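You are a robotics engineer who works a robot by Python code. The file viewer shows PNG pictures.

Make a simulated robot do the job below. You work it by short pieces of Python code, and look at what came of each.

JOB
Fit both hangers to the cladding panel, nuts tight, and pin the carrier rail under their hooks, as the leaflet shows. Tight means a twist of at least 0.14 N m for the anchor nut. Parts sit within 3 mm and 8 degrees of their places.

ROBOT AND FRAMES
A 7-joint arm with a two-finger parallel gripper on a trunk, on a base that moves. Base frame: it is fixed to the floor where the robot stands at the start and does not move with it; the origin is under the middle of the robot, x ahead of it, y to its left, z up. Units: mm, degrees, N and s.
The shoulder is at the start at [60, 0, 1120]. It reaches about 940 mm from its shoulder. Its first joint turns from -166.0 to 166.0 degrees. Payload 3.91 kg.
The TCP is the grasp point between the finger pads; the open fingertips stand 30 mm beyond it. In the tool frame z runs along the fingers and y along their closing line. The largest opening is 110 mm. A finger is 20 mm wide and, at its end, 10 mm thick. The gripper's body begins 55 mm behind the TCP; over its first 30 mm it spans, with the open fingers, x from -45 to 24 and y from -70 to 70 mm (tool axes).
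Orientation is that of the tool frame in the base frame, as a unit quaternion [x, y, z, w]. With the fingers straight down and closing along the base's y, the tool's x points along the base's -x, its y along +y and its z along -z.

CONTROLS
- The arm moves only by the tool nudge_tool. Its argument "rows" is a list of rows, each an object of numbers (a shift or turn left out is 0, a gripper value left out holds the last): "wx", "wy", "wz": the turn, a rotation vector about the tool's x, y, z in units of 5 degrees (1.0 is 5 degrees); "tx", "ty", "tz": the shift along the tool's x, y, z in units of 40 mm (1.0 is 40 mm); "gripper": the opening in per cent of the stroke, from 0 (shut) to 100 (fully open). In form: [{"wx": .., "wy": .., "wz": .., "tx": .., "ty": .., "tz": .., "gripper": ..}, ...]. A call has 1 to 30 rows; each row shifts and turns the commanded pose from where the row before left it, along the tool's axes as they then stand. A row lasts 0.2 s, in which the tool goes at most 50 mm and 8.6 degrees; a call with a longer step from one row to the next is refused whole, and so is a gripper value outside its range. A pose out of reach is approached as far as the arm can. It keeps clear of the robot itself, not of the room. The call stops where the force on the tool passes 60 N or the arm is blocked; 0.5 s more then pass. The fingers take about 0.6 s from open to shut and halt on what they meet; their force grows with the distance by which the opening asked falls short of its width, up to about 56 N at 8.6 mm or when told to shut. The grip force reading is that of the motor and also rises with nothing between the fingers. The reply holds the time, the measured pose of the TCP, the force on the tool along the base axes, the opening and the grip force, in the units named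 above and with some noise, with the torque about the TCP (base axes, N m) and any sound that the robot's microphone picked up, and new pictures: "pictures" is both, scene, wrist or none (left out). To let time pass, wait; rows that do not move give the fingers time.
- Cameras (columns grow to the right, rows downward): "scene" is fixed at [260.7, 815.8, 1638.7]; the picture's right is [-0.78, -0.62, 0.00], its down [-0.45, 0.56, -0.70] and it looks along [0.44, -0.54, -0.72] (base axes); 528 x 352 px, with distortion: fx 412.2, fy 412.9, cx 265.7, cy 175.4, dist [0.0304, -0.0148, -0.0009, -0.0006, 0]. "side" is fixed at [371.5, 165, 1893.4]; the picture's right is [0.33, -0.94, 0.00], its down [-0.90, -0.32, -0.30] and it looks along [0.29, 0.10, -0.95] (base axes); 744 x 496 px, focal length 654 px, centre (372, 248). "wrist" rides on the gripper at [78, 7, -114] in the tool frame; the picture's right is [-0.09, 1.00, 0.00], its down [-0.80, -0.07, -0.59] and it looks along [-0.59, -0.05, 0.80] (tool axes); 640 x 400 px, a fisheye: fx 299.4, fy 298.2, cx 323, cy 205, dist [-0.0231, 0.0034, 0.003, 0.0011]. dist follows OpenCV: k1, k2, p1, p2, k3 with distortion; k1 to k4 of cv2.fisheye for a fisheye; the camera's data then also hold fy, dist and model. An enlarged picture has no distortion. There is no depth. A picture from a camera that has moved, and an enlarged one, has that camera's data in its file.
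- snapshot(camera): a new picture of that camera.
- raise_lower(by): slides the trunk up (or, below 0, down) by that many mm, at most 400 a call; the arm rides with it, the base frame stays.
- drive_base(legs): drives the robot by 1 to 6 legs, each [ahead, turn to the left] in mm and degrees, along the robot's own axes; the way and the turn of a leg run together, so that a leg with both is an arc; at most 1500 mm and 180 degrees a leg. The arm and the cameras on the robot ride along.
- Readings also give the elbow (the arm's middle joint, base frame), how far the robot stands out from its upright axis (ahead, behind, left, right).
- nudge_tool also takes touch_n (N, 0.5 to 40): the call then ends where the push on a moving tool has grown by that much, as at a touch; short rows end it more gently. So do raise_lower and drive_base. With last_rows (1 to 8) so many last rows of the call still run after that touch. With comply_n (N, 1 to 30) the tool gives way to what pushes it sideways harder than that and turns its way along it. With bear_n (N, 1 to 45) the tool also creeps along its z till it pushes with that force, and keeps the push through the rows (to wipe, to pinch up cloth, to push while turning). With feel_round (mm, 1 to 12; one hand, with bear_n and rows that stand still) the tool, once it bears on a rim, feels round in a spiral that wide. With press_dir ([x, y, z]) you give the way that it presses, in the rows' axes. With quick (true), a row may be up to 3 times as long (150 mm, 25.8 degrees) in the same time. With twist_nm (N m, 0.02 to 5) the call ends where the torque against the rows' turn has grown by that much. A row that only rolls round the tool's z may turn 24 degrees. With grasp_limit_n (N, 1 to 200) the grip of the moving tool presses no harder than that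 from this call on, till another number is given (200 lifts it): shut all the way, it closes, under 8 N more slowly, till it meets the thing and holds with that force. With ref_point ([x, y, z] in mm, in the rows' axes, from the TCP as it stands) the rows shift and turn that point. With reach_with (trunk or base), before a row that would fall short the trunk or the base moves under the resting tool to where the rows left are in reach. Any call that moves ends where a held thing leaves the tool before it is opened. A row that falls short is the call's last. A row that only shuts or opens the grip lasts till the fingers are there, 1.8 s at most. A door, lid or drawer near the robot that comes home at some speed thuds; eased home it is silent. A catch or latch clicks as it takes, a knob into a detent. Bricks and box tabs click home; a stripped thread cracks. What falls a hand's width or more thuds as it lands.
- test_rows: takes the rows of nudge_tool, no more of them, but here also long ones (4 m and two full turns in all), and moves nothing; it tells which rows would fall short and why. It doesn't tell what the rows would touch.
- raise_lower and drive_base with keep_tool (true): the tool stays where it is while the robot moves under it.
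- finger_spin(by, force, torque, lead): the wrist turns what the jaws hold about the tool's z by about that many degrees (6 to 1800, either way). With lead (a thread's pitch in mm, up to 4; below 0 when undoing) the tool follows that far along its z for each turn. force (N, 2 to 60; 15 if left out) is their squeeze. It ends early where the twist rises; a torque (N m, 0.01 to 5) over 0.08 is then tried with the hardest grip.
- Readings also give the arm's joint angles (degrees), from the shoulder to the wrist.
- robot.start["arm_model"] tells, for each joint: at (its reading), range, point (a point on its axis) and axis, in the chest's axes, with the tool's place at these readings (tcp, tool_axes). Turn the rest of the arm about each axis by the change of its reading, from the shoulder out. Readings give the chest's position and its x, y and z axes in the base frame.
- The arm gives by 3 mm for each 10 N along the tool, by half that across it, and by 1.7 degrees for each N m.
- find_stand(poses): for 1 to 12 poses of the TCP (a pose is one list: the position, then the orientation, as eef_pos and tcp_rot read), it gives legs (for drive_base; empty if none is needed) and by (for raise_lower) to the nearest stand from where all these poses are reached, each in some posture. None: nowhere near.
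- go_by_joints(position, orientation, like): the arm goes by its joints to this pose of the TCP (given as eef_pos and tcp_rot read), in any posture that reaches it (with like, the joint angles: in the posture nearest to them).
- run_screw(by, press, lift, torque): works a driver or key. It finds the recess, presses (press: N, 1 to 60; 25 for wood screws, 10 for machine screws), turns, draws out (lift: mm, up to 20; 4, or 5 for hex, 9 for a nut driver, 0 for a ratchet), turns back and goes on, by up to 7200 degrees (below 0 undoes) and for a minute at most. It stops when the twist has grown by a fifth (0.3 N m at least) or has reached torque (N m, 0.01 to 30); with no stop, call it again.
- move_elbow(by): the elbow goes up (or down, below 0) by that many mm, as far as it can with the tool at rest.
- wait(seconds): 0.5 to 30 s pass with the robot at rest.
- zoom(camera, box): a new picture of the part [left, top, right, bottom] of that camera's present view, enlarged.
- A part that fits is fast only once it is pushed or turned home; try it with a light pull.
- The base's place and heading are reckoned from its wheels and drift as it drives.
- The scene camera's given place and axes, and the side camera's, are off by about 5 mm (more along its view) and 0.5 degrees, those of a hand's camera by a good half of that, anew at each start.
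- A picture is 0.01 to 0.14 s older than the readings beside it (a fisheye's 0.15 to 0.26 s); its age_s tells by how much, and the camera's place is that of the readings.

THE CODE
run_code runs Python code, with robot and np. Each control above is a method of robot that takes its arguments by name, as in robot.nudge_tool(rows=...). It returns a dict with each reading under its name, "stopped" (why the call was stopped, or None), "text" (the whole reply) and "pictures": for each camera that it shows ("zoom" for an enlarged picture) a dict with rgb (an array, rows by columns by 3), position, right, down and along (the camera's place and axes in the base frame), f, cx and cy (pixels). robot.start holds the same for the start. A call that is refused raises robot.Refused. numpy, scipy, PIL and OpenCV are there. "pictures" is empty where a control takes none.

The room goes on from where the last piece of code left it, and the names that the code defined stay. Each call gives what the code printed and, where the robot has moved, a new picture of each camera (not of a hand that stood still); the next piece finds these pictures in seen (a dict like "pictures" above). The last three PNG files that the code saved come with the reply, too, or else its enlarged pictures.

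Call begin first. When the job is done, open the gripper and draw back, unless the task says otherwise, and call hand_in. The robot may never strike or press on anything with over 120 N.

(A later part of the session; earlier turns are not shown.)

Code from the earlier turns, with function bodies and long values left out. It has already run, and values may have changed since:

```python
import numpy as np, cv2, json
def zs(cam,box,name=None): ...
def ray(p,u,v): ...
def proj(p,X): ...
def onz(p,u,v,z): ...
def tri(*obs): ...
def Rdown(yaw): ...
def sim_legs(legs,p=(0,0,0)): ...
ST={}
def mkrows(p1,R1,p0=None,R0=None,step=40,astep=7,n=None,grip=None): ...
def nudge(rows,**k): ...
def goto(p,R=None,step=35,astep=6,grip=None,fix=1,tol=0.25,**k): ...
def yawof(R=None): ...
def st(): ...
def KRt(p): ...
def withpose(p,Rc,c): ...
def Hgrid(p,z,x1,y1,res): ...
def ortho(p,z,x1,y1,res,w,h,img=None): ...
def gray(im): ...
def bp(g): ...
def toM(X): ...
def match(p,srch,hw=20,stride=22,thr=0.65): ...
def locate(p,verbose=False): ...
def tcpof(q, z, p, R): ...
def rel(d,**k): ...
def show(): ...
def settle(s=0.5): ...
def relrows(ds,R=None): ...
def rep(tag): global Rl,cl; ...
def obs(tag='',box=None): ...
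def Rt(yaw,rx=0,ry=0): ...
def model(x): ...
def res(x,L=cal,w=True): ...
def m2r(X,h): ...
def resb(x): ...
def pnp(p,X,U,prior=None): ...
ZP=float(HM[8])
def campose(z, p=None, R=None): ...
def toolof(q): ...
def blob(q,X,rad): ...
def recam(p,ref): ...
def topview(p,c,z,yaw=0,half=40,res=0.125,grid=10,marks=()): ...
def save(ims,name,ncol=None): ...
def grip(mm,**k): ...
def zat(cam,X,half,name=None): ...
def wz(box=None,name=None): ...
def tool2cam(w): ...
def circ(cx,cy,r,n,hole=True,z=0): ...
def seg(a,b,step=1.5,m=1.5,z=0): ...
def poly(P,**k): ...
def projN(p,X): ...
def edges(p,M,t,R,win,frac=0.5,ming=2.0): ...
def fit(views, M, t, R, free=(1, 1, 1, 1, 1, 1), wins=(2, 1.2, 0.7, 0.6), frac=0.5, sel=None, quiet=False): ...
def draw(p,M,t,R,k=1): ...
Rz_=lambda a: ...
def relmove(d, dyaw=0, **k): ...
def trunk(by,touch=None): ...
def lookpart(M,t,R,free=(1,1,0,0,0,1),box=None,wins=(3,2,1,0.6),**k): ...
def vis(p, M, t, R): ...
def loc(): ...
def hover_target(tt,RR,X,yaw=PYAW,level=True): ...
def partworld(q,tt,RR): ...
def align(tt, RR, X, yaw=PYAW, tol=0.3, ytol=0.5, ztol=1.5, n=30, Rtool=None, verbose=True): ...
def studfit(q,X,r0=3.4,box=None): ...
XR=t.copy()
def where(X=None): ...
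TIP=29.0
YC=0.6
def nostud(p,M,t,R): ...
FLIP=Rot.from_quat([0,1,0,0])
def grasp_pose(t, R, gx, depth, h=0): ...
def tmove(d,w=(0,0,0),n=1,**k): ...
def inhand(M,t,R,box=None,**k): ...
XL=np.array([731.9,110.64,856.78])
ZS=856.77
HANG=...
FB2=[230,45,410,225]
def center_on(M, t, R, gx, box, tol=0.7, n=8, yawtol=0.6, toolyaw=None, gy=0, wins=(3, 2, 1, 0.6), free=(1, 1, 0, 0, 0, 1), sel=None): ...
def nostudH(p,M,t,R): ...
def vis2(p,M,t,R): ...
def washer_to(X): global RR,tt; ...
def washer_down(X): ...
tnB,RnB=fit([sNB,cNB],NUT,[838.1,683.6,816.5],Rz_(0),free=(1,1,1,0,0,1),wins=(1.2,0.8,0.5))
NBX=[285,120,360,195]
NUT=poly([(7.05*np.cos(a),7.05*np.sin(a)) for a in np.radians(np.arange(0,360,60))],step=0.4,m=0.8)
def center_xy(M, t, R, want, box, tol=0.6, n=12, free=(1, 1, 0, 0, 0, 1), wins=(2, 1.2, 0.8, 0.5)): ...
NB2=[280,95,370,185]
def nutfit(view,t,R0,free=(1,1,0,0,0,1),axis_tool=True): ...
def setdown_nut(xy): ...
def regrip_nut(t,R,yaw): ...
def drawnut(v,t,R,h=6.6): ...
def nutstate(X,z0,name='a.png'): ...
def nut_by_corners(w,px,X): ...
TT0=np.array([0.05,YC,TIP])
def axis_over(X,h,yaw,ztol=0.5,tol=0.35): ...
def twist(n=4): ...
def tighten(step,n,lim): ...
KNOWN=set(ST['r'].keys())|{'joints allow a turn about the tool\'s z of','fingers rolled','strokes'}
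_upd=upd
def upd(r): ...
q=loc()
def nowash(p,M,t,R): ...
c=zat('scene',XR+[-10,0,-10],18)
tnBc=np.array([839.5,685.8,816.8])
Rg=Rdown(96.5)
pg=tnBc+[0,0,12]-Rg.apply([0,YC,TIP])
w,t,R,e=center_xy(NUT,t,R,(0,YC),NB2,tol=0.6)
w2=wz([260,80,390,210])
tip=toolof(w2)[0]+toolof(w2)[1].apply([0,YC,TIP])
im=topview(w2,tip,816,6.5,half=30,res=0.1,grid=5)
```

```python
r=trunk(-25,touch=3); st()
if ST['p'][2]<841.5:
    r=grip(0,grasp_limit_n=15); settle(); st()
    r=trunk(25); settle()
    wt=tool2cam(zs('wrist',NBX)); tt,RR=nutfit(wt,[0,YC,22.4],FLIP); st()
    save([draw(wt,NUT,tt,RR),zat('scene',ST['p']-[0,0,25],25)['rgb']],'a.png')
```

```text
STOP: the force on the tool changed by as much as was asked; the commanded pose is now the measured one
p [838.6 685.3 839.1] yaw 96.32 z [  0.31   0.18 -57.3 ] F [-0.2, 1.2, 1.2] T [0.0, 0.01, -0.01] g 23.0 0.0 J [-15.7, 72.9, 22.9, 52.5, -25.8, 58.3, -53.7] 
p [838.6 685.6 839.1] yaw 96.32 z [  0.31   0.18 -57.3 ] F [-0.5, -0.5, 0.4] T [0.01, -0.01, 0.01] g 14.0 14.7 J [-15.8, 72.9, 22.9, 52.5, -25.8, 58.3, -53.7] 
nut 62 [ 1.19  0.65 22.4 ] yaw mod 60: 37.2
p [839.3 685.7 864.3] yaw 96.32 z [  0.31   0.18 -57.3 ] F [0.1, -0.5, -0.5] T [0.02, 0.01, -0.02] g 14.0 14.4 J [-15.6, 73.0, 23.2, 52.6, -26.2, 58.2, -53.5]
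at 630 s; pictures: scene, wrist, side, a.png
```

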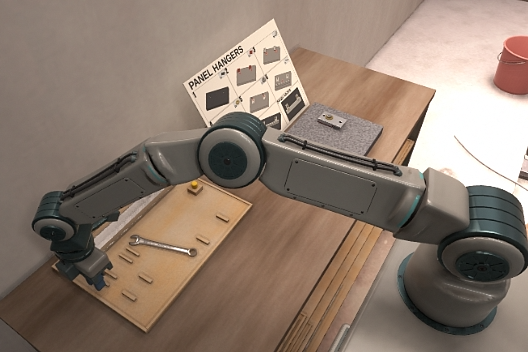

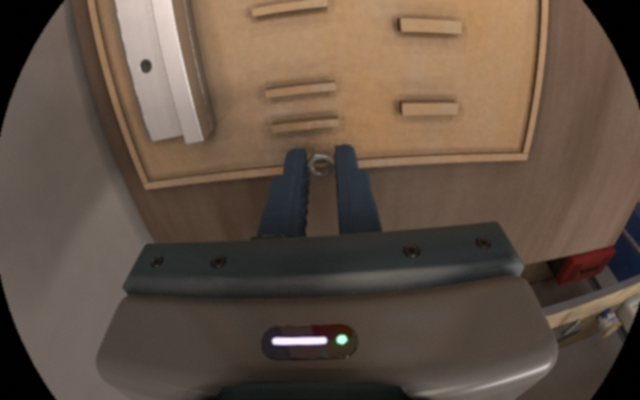

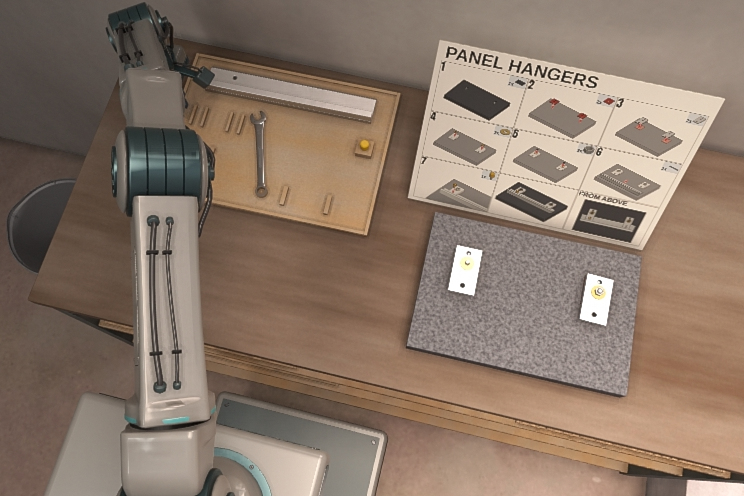

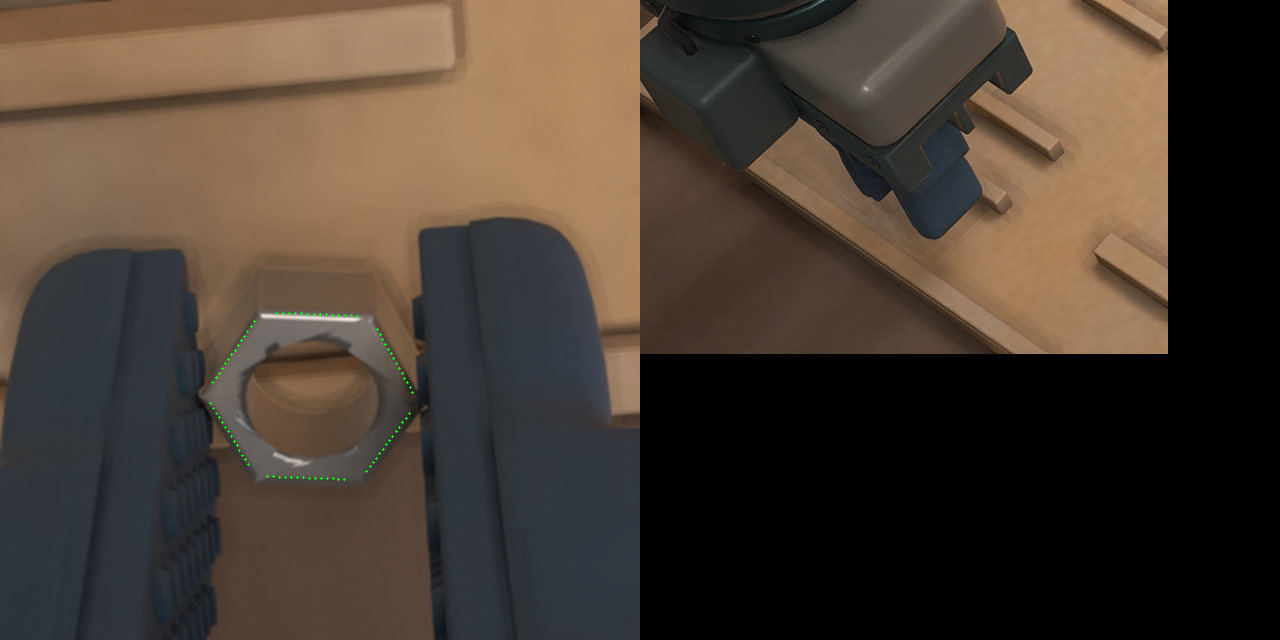

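```python
r=goto([835,680,895],fix=0,step=15)
r=goto([845,440,895],Rdown(37),fix=0,step=20,astep=5)
settle(); wt=tool2cam(zs('wrist',NBX)); tt,RR=nutfit(wt,tt,FLIP)
setdown_nut([845,440]); settle()
w=wz(NB2); p,Rt_=toolof(w); t,R=nutfit(w,np.r_[(p+Rt_.apply([tt[0],YC,0]))[:2],816.8],Rz_(0))
a=draw(w,NUT,t,R)
ya=(R.as_euler('ZYX',degrees=True)[0]+30)%60-30
wt,tt,RR=regrip_nut(t,R,ya)
wt=tool2cam(zs('wrist',[292,135,352,195]))
save([a,drawnut(wt,tt,FLIP)],'a.png')
```

```text
nut 63 [ 0.8   0.41 22.4 ] yaw mod 60: 36.9
STOP: the force on the tool changed by as much as was asked; the commanded pose is now the measured one
p [844.6 440.1 839.6] yaw 36.83 z [  0.04  -0.11 -57.3 ] F [1.2, 0.4, 1.4] T [-0.01, -0.03, 0.04] g 14.0 14.5 J [1.5, 60.9, 10.0, 79.7, -13.4, 40.6, -17.6] 
nut 70 [842.77 440.87 816.8 ] yaw mod 60: 58.9
nut 65 [843.27 441.81 816.8 ] yaw mod 60: 1.5
ey 2.6088519099069174
0 part [842.71 441.42 816.8 ] -12.07 e [ 0.15  0.79 -6.75]
1 part [843.14 440.78 816.8 ] -0.45 e [-0.84 -0.03 -6.96]
2 part [843.6  440.96 816.8 ] -59.86 e [ 0.64 -0.29 -8.19]
3 part [843.31 440.75 816.8 ] -113.94 e [-0.56  0.16 -7.61]
4 part [843.06 440.85 816.8 ] -125.20 e [-0.61  0.26 -7.72]
5 part [843.66 441.18 816.8 ] -120.34 e [ 0.74 -0.09 -7.8 ]
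6 part [843.63 441.29 816.8 ] 179.83 e [ 0.88  0.43 -6.07]
7 part [843.56 441.31 816.8 ] 120.90 e [ 0.76  0.35 -5.67]
8 part [843.42 440.97 816.8 ] 178.26 e [ 0.22 -0.52 -6.69]
9 part [843.53 440.81 816.8 ] -134.55 e [-0.07 -0.88 -6.5 ]
10 part [842.66 441.64 816.8 ] -120.29 e [-0.56  0.38 -5.03]
11 part [842.59 442.4  816.8 ] -139.48 e [-1.75  0.08 -6.44]
12 part [843.32 441.93 816.8 ] -120.91 e [-1.05 -0.37 -5.31]
13 part [843.41 441.69 816.8 ] -175.18 e [ 0.24  0.15 -5.5 ]
STOP: the force on the tool changed by as much as was asked; the commanded pose is now the measured one
p [843.5 441.7 838.5] yaw 1.38 z [ -0.35   0.23 -57.3 ] F [-0.3, 0.4, 2.6] T [-0.01, -0.02, -0.01] g 24.1 0.0 J [-3.1, 60.7, 2.4, 79.7, -2.7, 39.8, 10.6] 
fit n 84 med 0.072 t [-0.01  0.6  22.4 ] yaw,pitch,roll [   1.83   -0.12 -179.67]
at 661 s; pictures: scene, wrist, side, a.png
```

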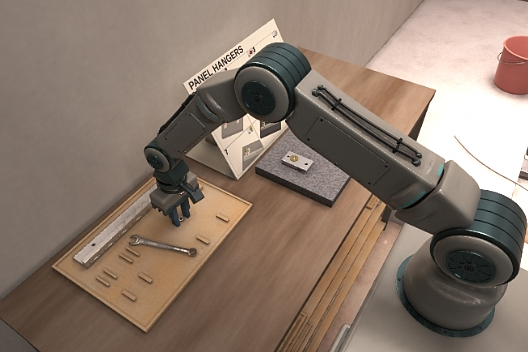

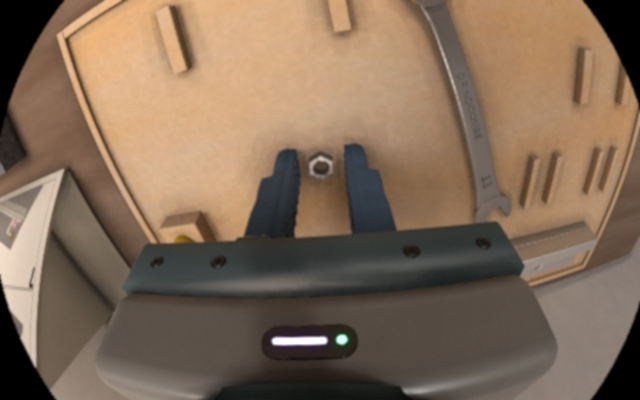

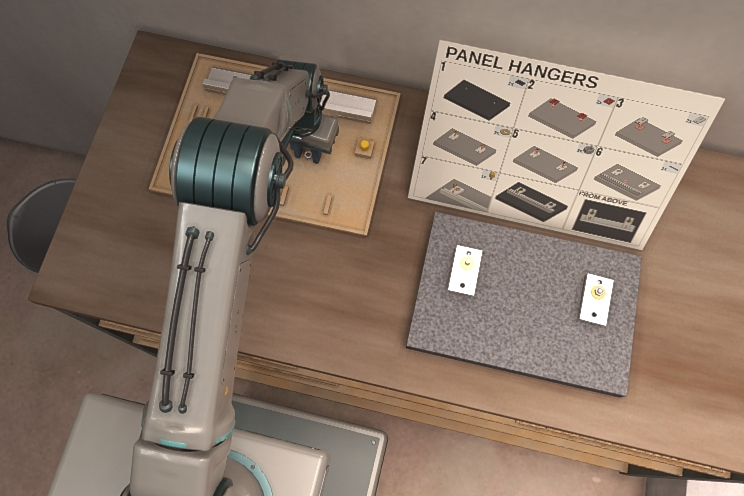

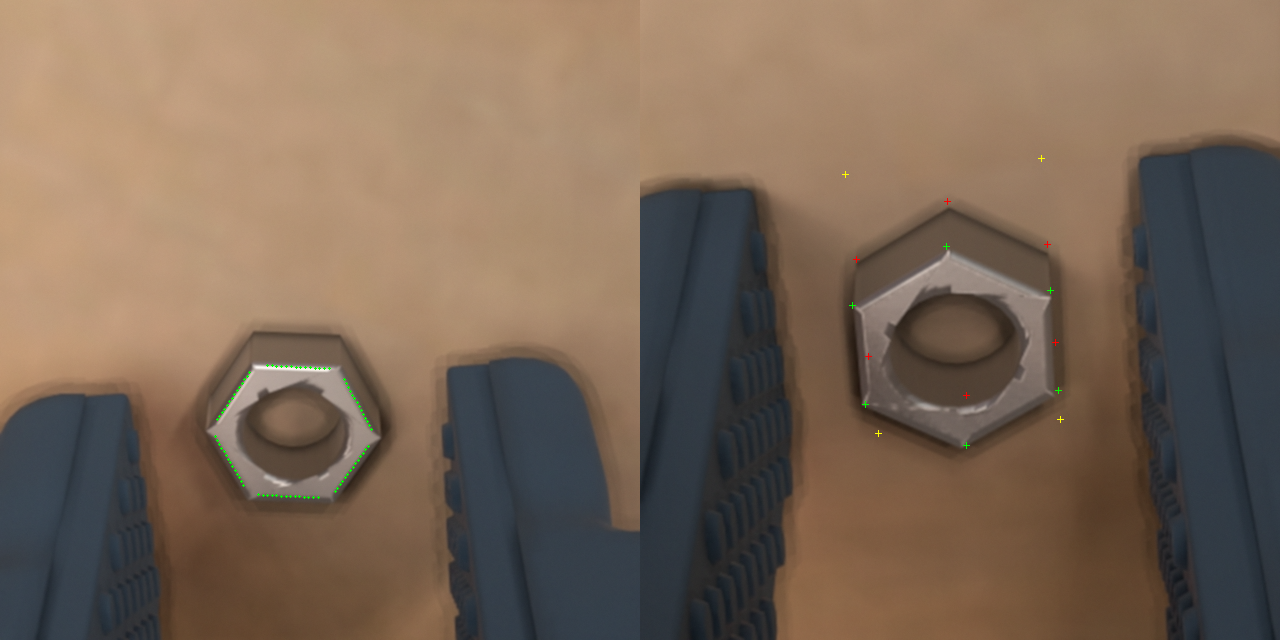

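```python
r=grip(0,grasp_limit_n=20); settle(); st()
r=trunk(14); settle()
tt=np.array([-0.25,0.62,22.4]); RR=FLIP
a=drawnut(tool2cam(zs('wrist',[292,135,352,195])),tt,RR)
r=goto([840,440,930],fix=0,step=20)
r=goto([745,380,935],Rdown(6.5),fix=0,step=25)
p,R=hover_target(tt,RR,[XL[0],XL[1],ZS+6.6+12])
r=goto(p+[0,0,25],R,fix=0,step=25); r=goto(p,R,fix=0,step=15)
settle(); b=drawnut(tool2cam(zs('wrist',[292,135,352,195])),tt,RR)
q=align(tt,RR,[XL[0],XL[1],ZS+6.6+4],yaw=None,tol=0.25,verbose=False,n=40); q,t=where(XL); print(toolof(q)[1].apply([0,0,57.3]))
save([a,b],'a.png')
```

```text
p [843.5 441.7 838.5] yaw 1.38 z [ -0.35   0.23 -57.3 ] F [-0.2, -0.8, 0.1] T [-0.02, 0.01, -0.02] g 12.5 19.0 J [-3.1, 60.6, 2.4, 79.7, -2.7, 39.8, 10.5] 
part [731.92 110.51 867.49] yaw 6.76 off [ 0.02 -0.13 10.71] F [0.0, 0.3, 0.3] g 12.4
[ -0.07  -0.19 -57.3 ]
at 706 s; pictures: scene, wrist, side, a.png
```

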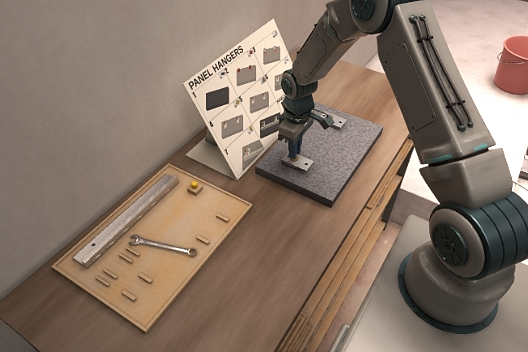

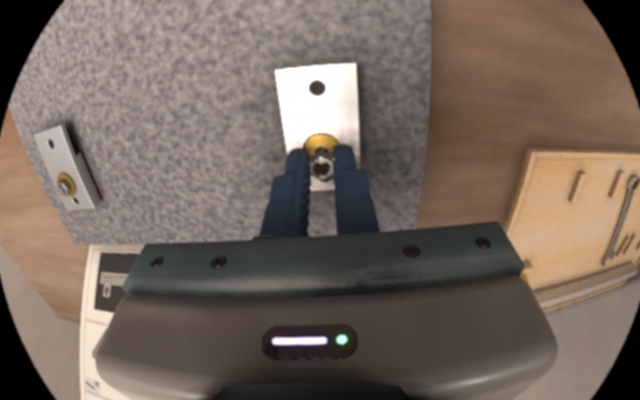

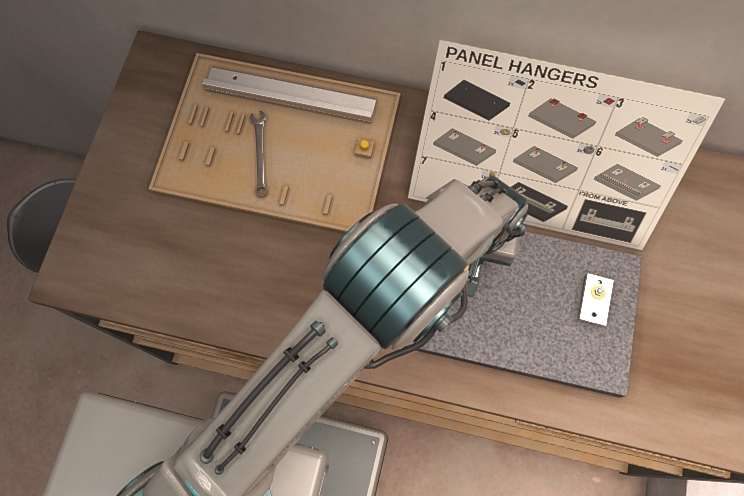

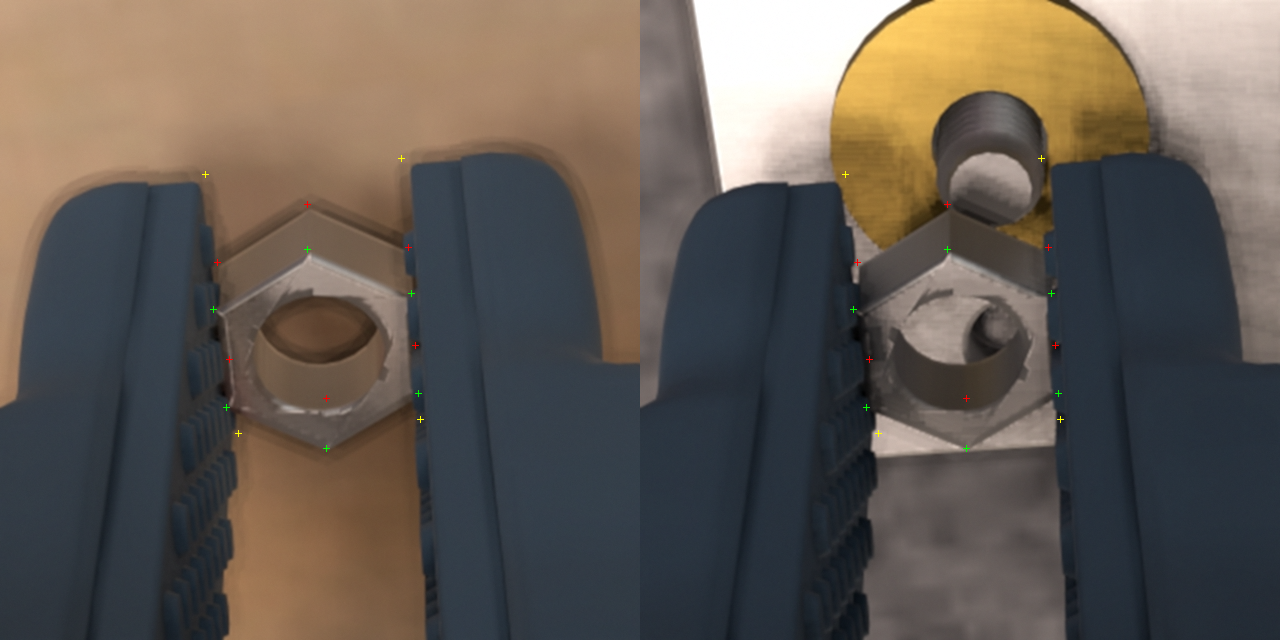

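```python
r=trunk(-10,touch=4); q,t=where(XL); dep=ZS-(t[2]-6.6); print('nut bottom under stud top',dep)
if dep>2.5:
    r=upd(robot.finger_spin(by=360,lead=1.25,force=15)); print(r['stopped'],r['fingers rolled'],r['strokes'])
    q,zt,Rn=nutstate(XL,859,'b.png')
    if not r['stopped'] and zt-ZP<28.5:
        r=upd(robot.finger_spin(by=720,lead=1.25,force=15)); print(r['stopped'],r['fingers rolled'],r['strokes'])
        q,zt,Rn=nutstate(XL,856.4); st()
```

```text
STOP: the force on the tool changed by as much as was asked; the commanded pose is now the measured one
part [731.77 110.57 860.29] yaw 6.74 off [-0.13 -0.07  3.51] F [0.6, -0.1, 0.9] g 12.4
nut bottom under stud top 3.0799505545822967
None 360.0 3
tool axis off [-0.55  0.  ] tips above panel 21.04 yaw -173.5 tilt [-0.41  0.18]
nut 42 [731.78 110.31 859.  ] yaw mod 60: 2.6
nut top above panel 27.80 side err [ 0.01 -0.33]
None 720.0 5
tool axis off [-0.51  0.11] tips above panel 18.06 yaw -173.7 tilt [-0.47  0.17]
nut 53 [731.9  110.52 856.4 ] yaw mod 60: 6.3
nut top above panel 24.98 side err [ 0.   -0.12]
p [732.1 110.8 878.5] yaw -173.69 z [ -0.46   0.09 -57.3 ] F [-0.1, 0.8, -0.7] T [0.01, 0.01, -0.02] g 21.6 0.0 J [4.8, 56.4, -36.2, 98.4, 47.2, 42.1, 113.5]
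at 768 s; pictures: scene, wrist, side, b.png, a.png
```

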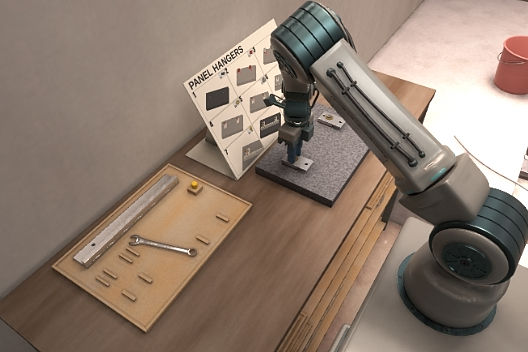

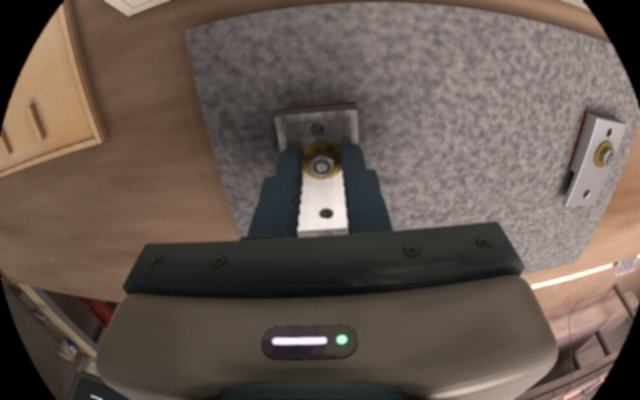

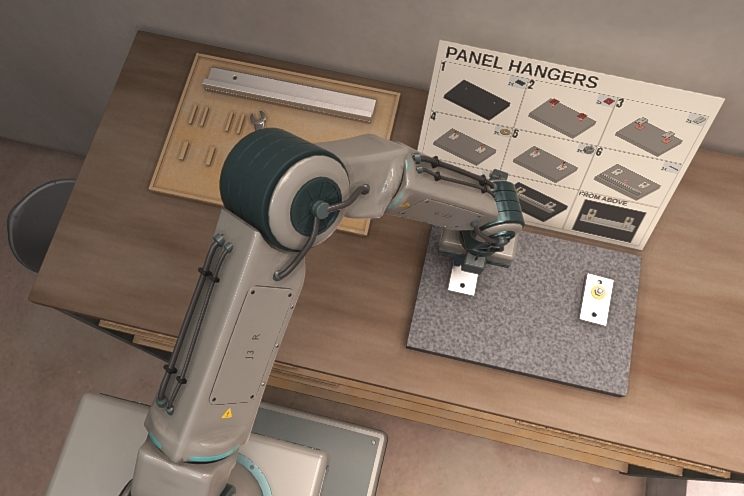

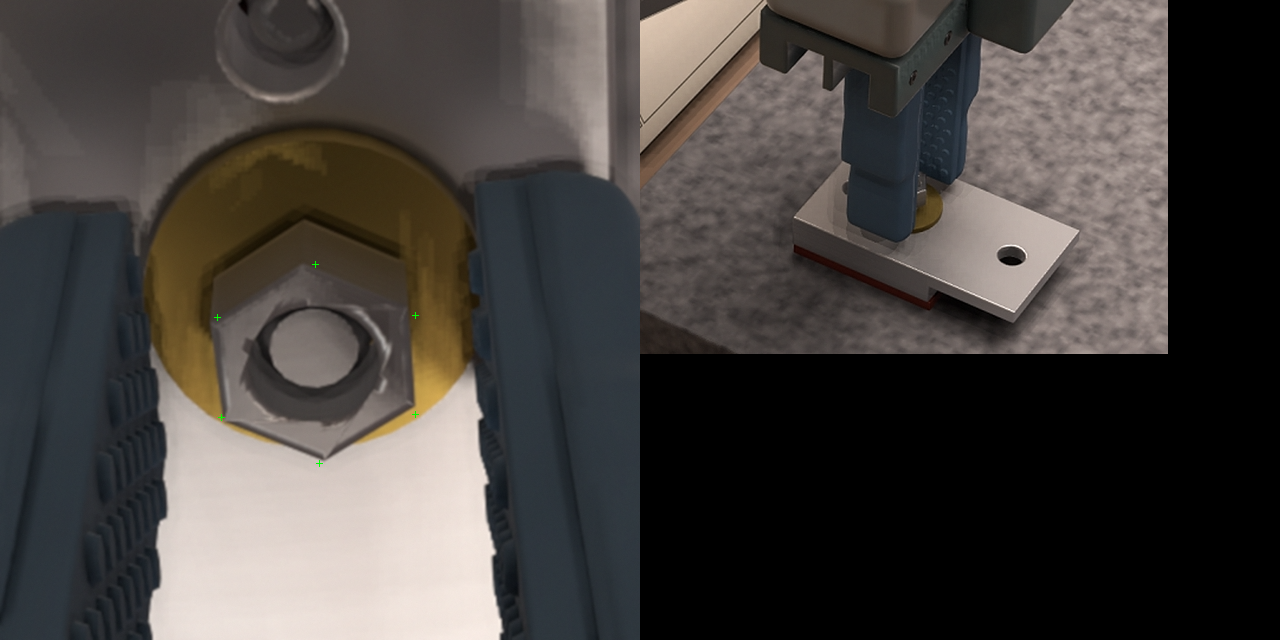

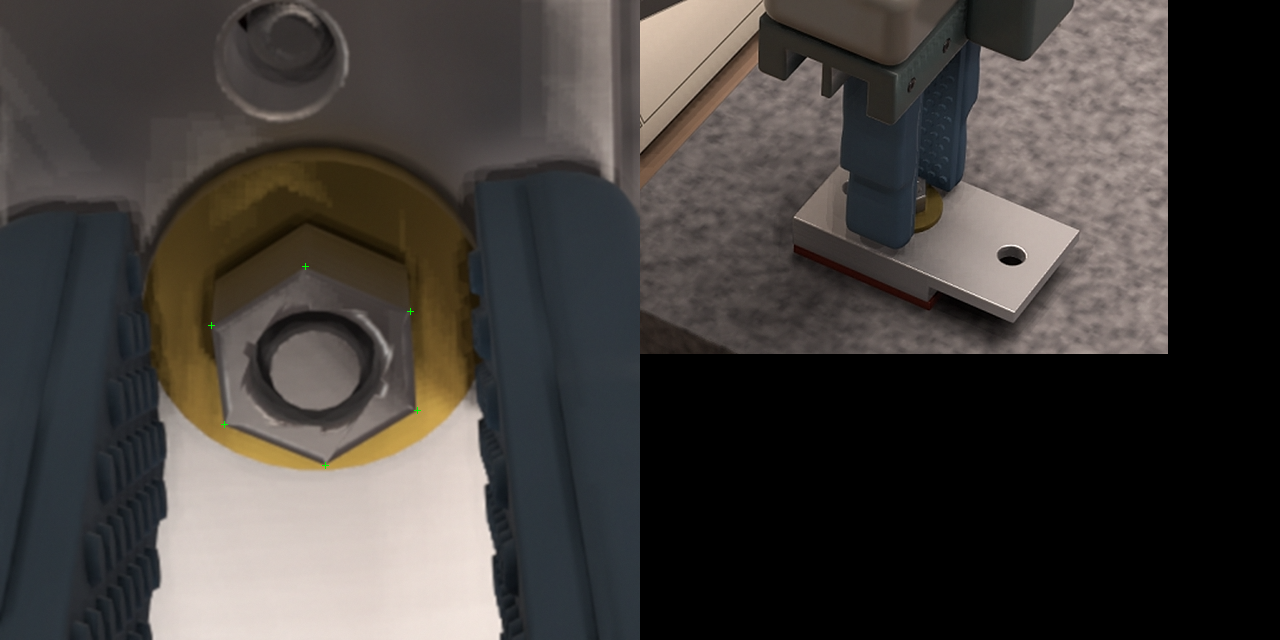

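```python
relmove([0,0,2.0])
q=axis_over(XL,19.9,-173.7)
r=upd(robot.finger_spin(by=240,lead=1.25,force=15)); print(r['stopped'],r['fingers rolled'],r['strokes'])
q,zt,Rn=nutstate(XL,855.6); st()
```

```text
None 240.0 3
tool axis off [ 0.33 -0.57] tips above panel 19.83 yaw -54.0 tilt [-0.45 -0.21]
nut 60 [731.8  110.78 855.6 ] yaw mod 60: 6.5
nut top above panel 23.86 side err [-0.01 -0.01]
p [732.5 109.8 880.2] yaw -54.16 z [ -0.36  -0.2  -57.3 ] F [1.0, 0.4, 0.7] T [-0.05, -0.02, -0.02] g 21.3 0.0 J [23.4, 49.8, -9.6, 98.5, 12.9, 33.1, 19.2]
at 793 s; pictures: scene, wrist, side, a.png
```

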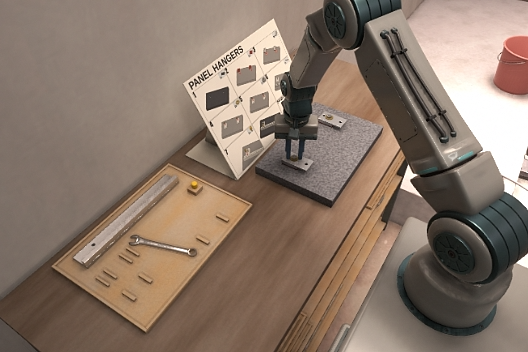

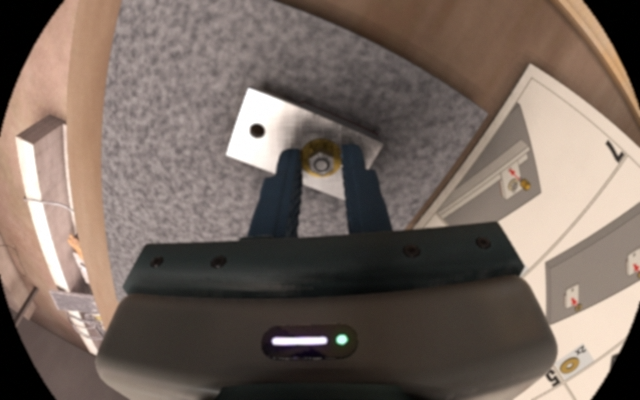

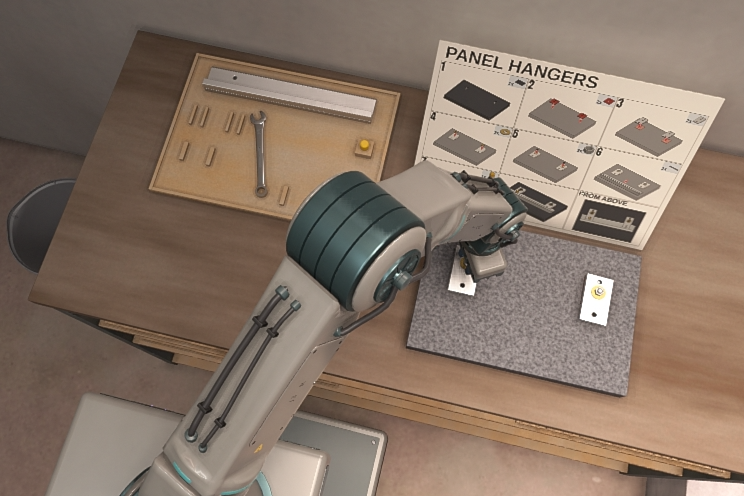

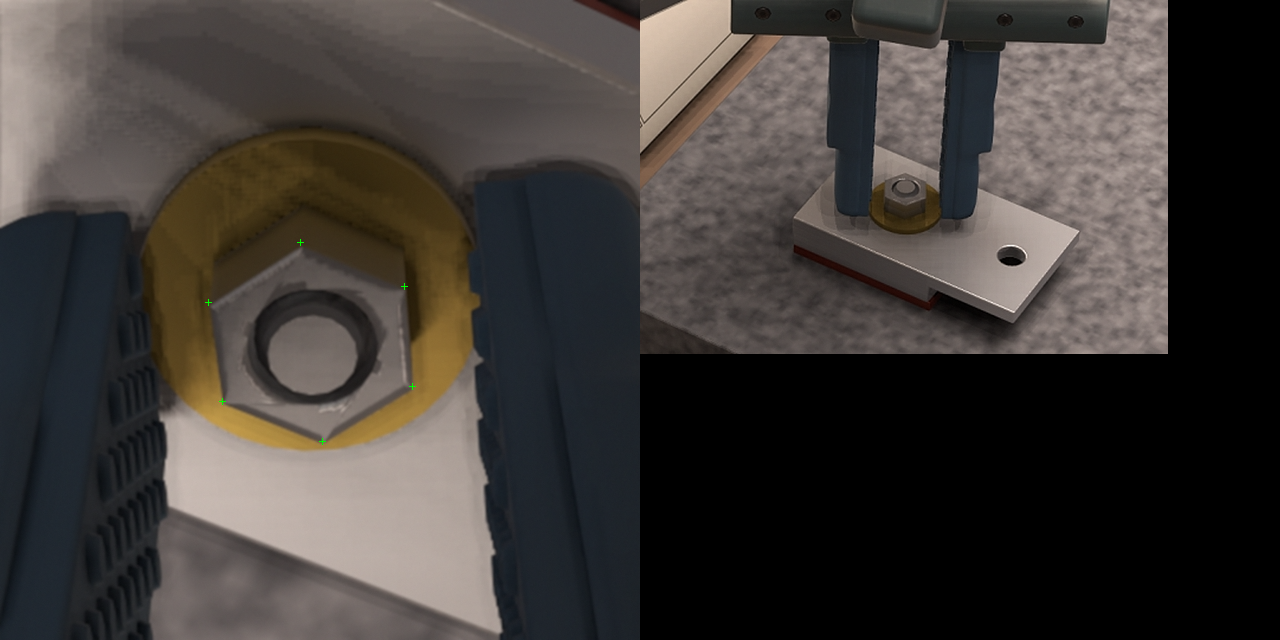

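```python
r=grip(24)
r=tmove([0,0,0],w=[0,0,-120.5],n=15); st()
q=axis_over(XL,18.7,66.5,ztol=0.5); p,Rt_=toolof(q); print(p+Rt_.apply(TT0)-[XL[0],XL[1],ZP],yawof(Rt_))
print('free',twist())
r=grip(0,grasp_limit_n=200); print('gripped',twist(),ST['r']['grip_width'],ST['r']['finger_force'])
T=tighten(10,14,0.09)
save([wz([285,125,360,200])['rgb'],zat('scene',XL,20)['rgb']],'a.png')
```

```text
p [732.  109.6 880.5] yaw 66.33 z [ -0.42  -0.41 -57.3 ] F [-0.5, 1.0, 0.5] T [0.0, 0.01, -0.01] g 23.6 0.1 J [43.5, 50.9, 18.1, 98.6, -25.8, 34.9, -70.9] 
[-0.26 -0.08 18.72] 66.11501010756909
free (array([-0.02, -0.01,  0.01]), array([-0.02,  0.06,  0.09]))
gripped (array([-0.01, -0.04, -0.  ]), array([ 0.63, -0.2 ,  0.33])) 11.7 56.2
0 yaw 56.3 Tz -0.007 [-0.02  0.02 -0.01] F [-0.06  0.    0.49] g 11.7 55.4  -63.2
1 yaw 46.5 Tz -0.007 [ 0.01  0.01 -0.01] F [-0.38  0.33  0.37] g 11.7 55.9  -55.8
2 yaw 36.0 Tz -0.033 [-0.02 -0.01 -0.03] F [-0.18  0.34  0.14] g 11.7 56.1  -48.1
3 yaw 26.0 Tz 0.037 [0.   0.04 0.04] F [-2.15  1.69  0.17] g 11.7 56.4  -40.6
4 yaw 16.4 Tz -0.020 [ 0.02  0.01 -0.02] F [-0.42  0.3   0.15] g 11.7 56.6  -33.5
5 yaw 6.3 Tz -0.013 [ 0.01  0.03 -0.01] F [0.1  0.4  0.06] g 11.7 56.4  -25.8
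6 yaw -3.4 Tz 0.020 [-0.01  0.03  0.02] F [-0.4  -0.07  0.21] g 11.7 56.2  -18.6
7 yaw -13.8 Tz 0.047 [0.01 0.   0.05] F [-2.35  2.19  0.45] g 11.7 56.0  -11.0
8 yaw -23.8 Tz 0.013 [0.1  0.   0.01] F [-2.19  2.52  1.6 ] g 11.7 55.9  -3.7
9 yaw -33.7 Tz 0.053 [ 0.03 -0.01  0.05] F [-0.41  0.2   0.28] g 11.7 55.3  3.6
10 yaw -43.9 Tz 0.073 [ 0.09 -0.02  0.07] F [0.07 2.74 0.41] g 11.7 55.7  10.9
11 yaw -53.9 Tz 0.047 [ 0.02 -0.05  0.05] F [-0.26  0.3   0.32] g 11.7 56.1  18.7
12 yaw -63.9 Tz 0.043 [ 0.03 -0.03  0.04] F [2.07 1.42 0.52] g 11.7 56.4  25.9
13 yaw -73.7 Tz 0.097 [0.11 0.1  0.1 ] F [-1.53  1.99  3.18] g 11.7 56.4  33.6
at 834 s; pictures: scene, wrist, side, a.png
```

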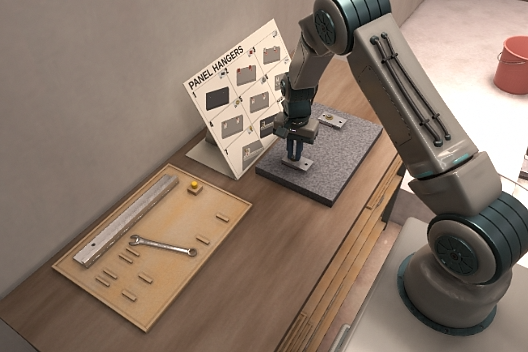

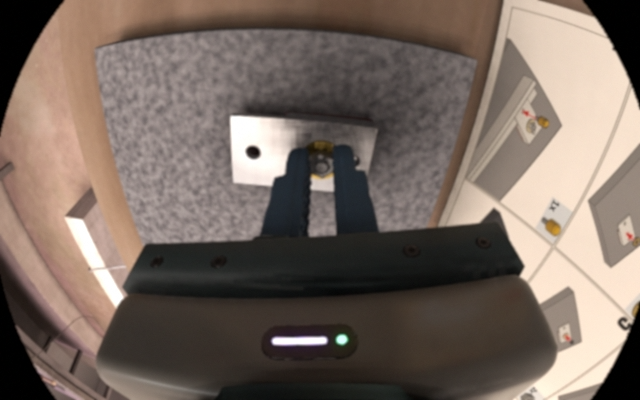

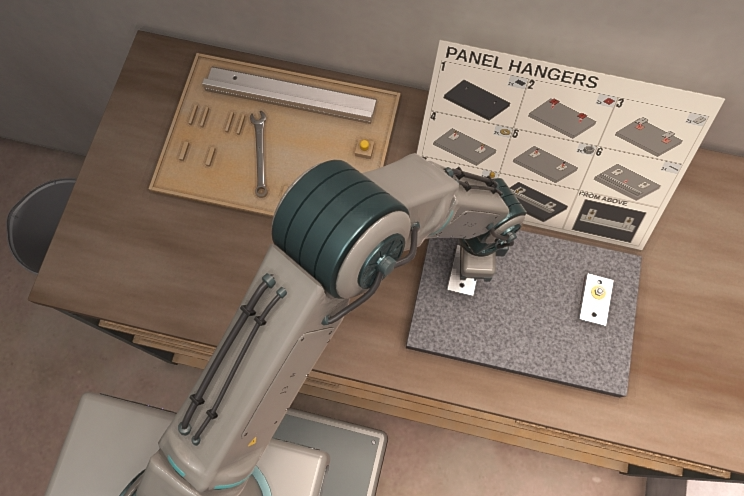

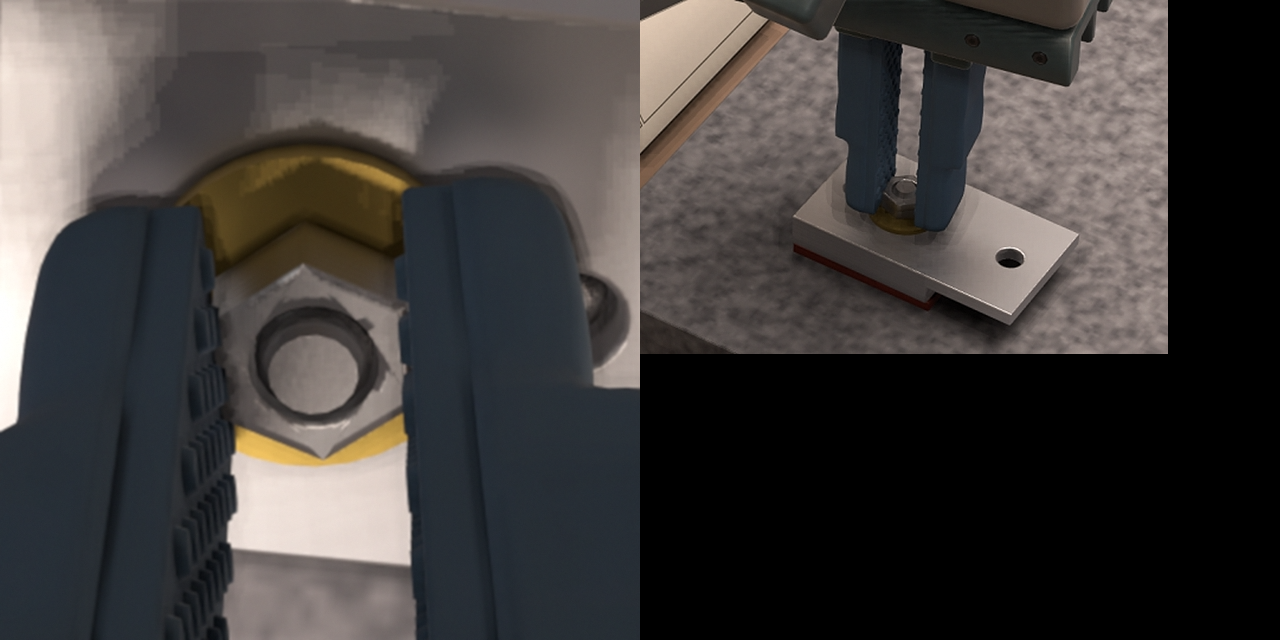

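```python
r=tmove([0,0,0],w=[0,0,55],n=11,twist_nm=0.2); T,F=twist(3); print('yaw %.1f'%yawof(),T,F)
T=tighten(5,16,0.25)
print(twist(6))
save([wz([285,125,360,200])['rgb'],zat('scene',XL,20)['rgb']],'a.png')
```

```text
NEW {'stopped in row 3': 'the torque grew by the amount asked; the commanded pose is now the measured one'}
STOP: stopped in row 3: the torque grew by the amount asked; the commanded pose is now the measured one
yaw -78.9 [ 0.03  0.02 -0.03] [0.1  0.74 0.39]
0 yaw -83.8 Tz 0.070 [0.   0.02 0.07] F [-0.31  0.07  0.05] g 11.7 55.9  41.1
1 yaw -88.5 Tz 0.100 [0.02 0.02 0.1 ] F [-0.47 -0.21  0.45] g 11.7 55.8  44.8
2 yaw -93.8 Tz 0.093 [ 0.01 -0.04  0.09] F [-0.62  0.41  0.14] g 11.7 56.0  48.7
3 yaw -98.6 Tz 0.087 [-0.01  0.03  0.09] F [-0.36 -0.29  0.26] g 11.7 56.1  52.4
4 yaw -103.8 Tz 0.107 [0.03 0.   0.11] F [-0.38  0.31  0.03] g 11.7 56.0  56.5
5 yaw -108.6 Tz 0.100 [-0.05 -0.01  0.1 ] F [-2.04 -0.91 -1.93] g 11.7 55.7  60.2
6 yaw -113.6 Tz 0.110 [0.01 0.05 0.11] F [-2.45 -1.67 -2.35] g 11.7 56.2  64.7
7 yaw -118.7 Tz 0.130 [-0.01  0.11  0.13] F [-3.38 -1.4  -0.12] g 11.7 56.5  68.7
8 yaw -123.5 Tz 0.137 [-0.    0.03  0.14] F [-0.97  0.11  0.12] g 11.7 55.9  72.3
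9 yaw -128.7 Tz 0.130 [0.01 0.02 0.13] F [-0.76  0.09 -0.15] g 11.7 56.0  76.3
10 yaw -133.7 Tz 0.110 [0.05 0.01 0.11] F [-0.26  0.21  3.04] g 11.8 56.1  80.4
11 yaw -138.5 Tz 0.180 [ 0.13 -0.05  0.18] F [2.1  1.46 0.48] g 11.8 56.3  84.5
12 yaw -143.6 Tz 0.187 [0.02 0.02 0.19] F [0.07 0.72 0.27] g 11.8 55.9  88.5
13 yaw -148.6 Tz 0.180 [0.12 0.05 0.18] F [-2.44  1.78  0.47] g 11.8 56.1  92.6
14 yaw -153.3 Tz 0.217 [0.2  0.02 0.22] F [-0.43  1.53  0.08] g 11.9 55.5  96.3
15 yaw -158.4 Tz 0.150 [0.04 0.05 0.15] F [-0.16 -0.34  0.34] g 11.9 55.9  100.7
(array([-0.08, -0.01,  0.3 ]), array([-0.44, -0.05,  0.3 ]))
at 873 s; pictures: scene, wrist, side, a.png
```

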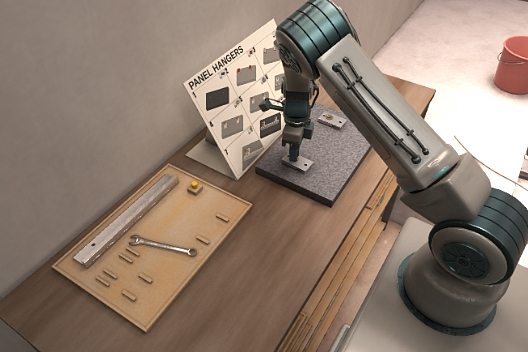

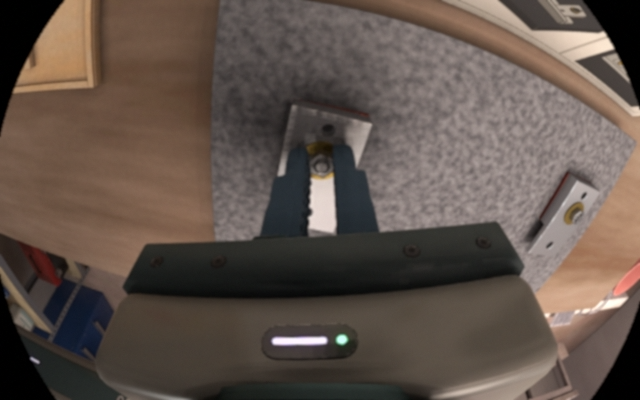

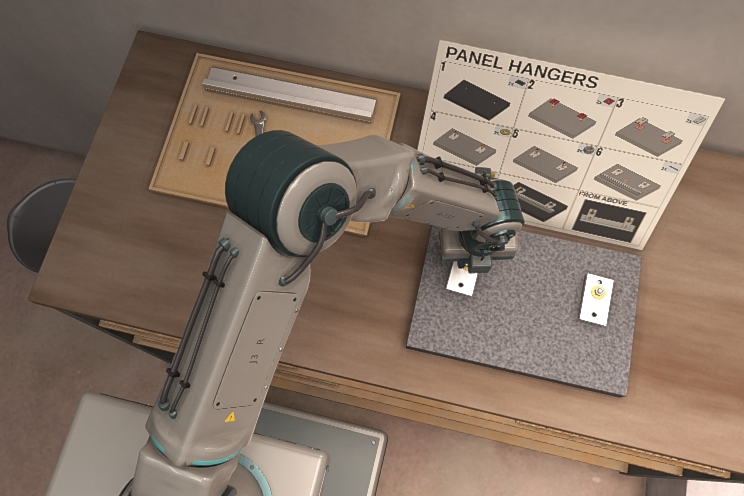

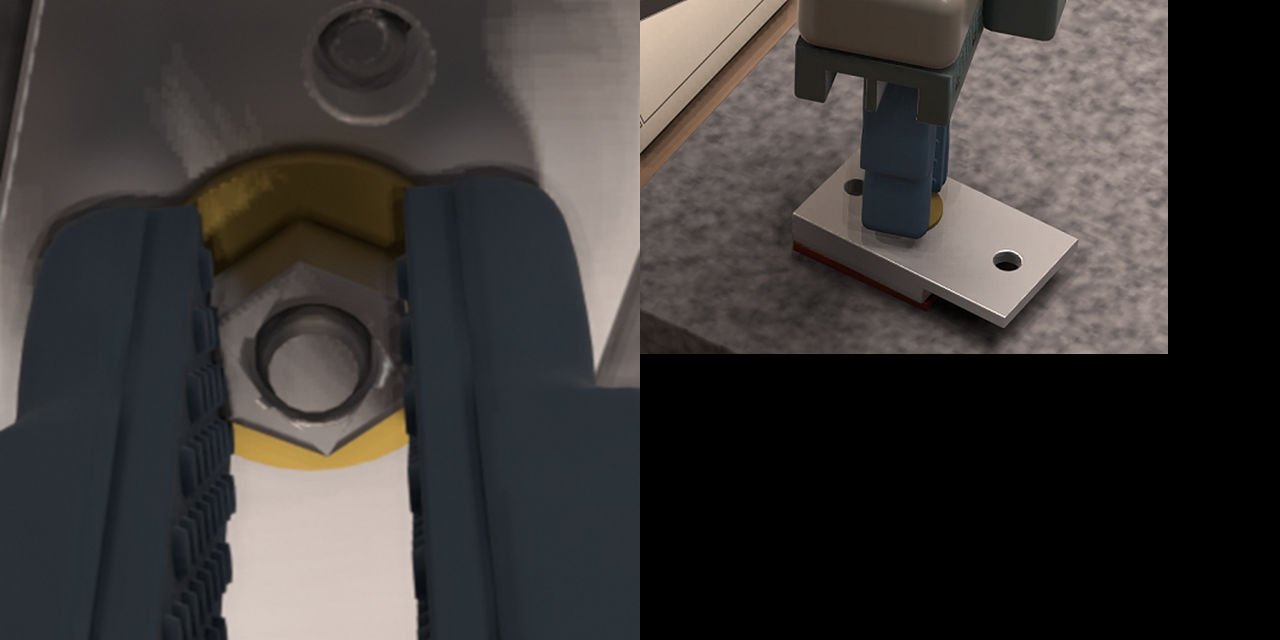

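```python
def samples(n=8):
    T=np.array([settle()['wrist_torque'] for i in range(n)]); print('yaw %.1f'%yawof(),'Tz',T[:,2],'mean %.3f'%T[:,2].mean(),'g',ST['r']['grip_width']); return T[:,2]
samples(10)
for i in range(4):
    r=tmove([0,0,0],w=[0,0,3]); T=samples(6)
    if np.median(T)>0.27: break
save([wz([285,125,360,200])['rgb'],zat('scene',XL,20)['rgb']],'a.png')
```

```text
yaw -158.2 Tz [0.21 0.27 0.26 0.3  0.32 0.33 0.28 0.35 0.26 0.32] mean 0.290 g 11.9
yaw -161.1 Tz [0.47 0.39 0.36 0.34 0.32 0.33] mean 0.368 g 12.3
at 882 s; pictures: scene, wrist, side, a.png
```

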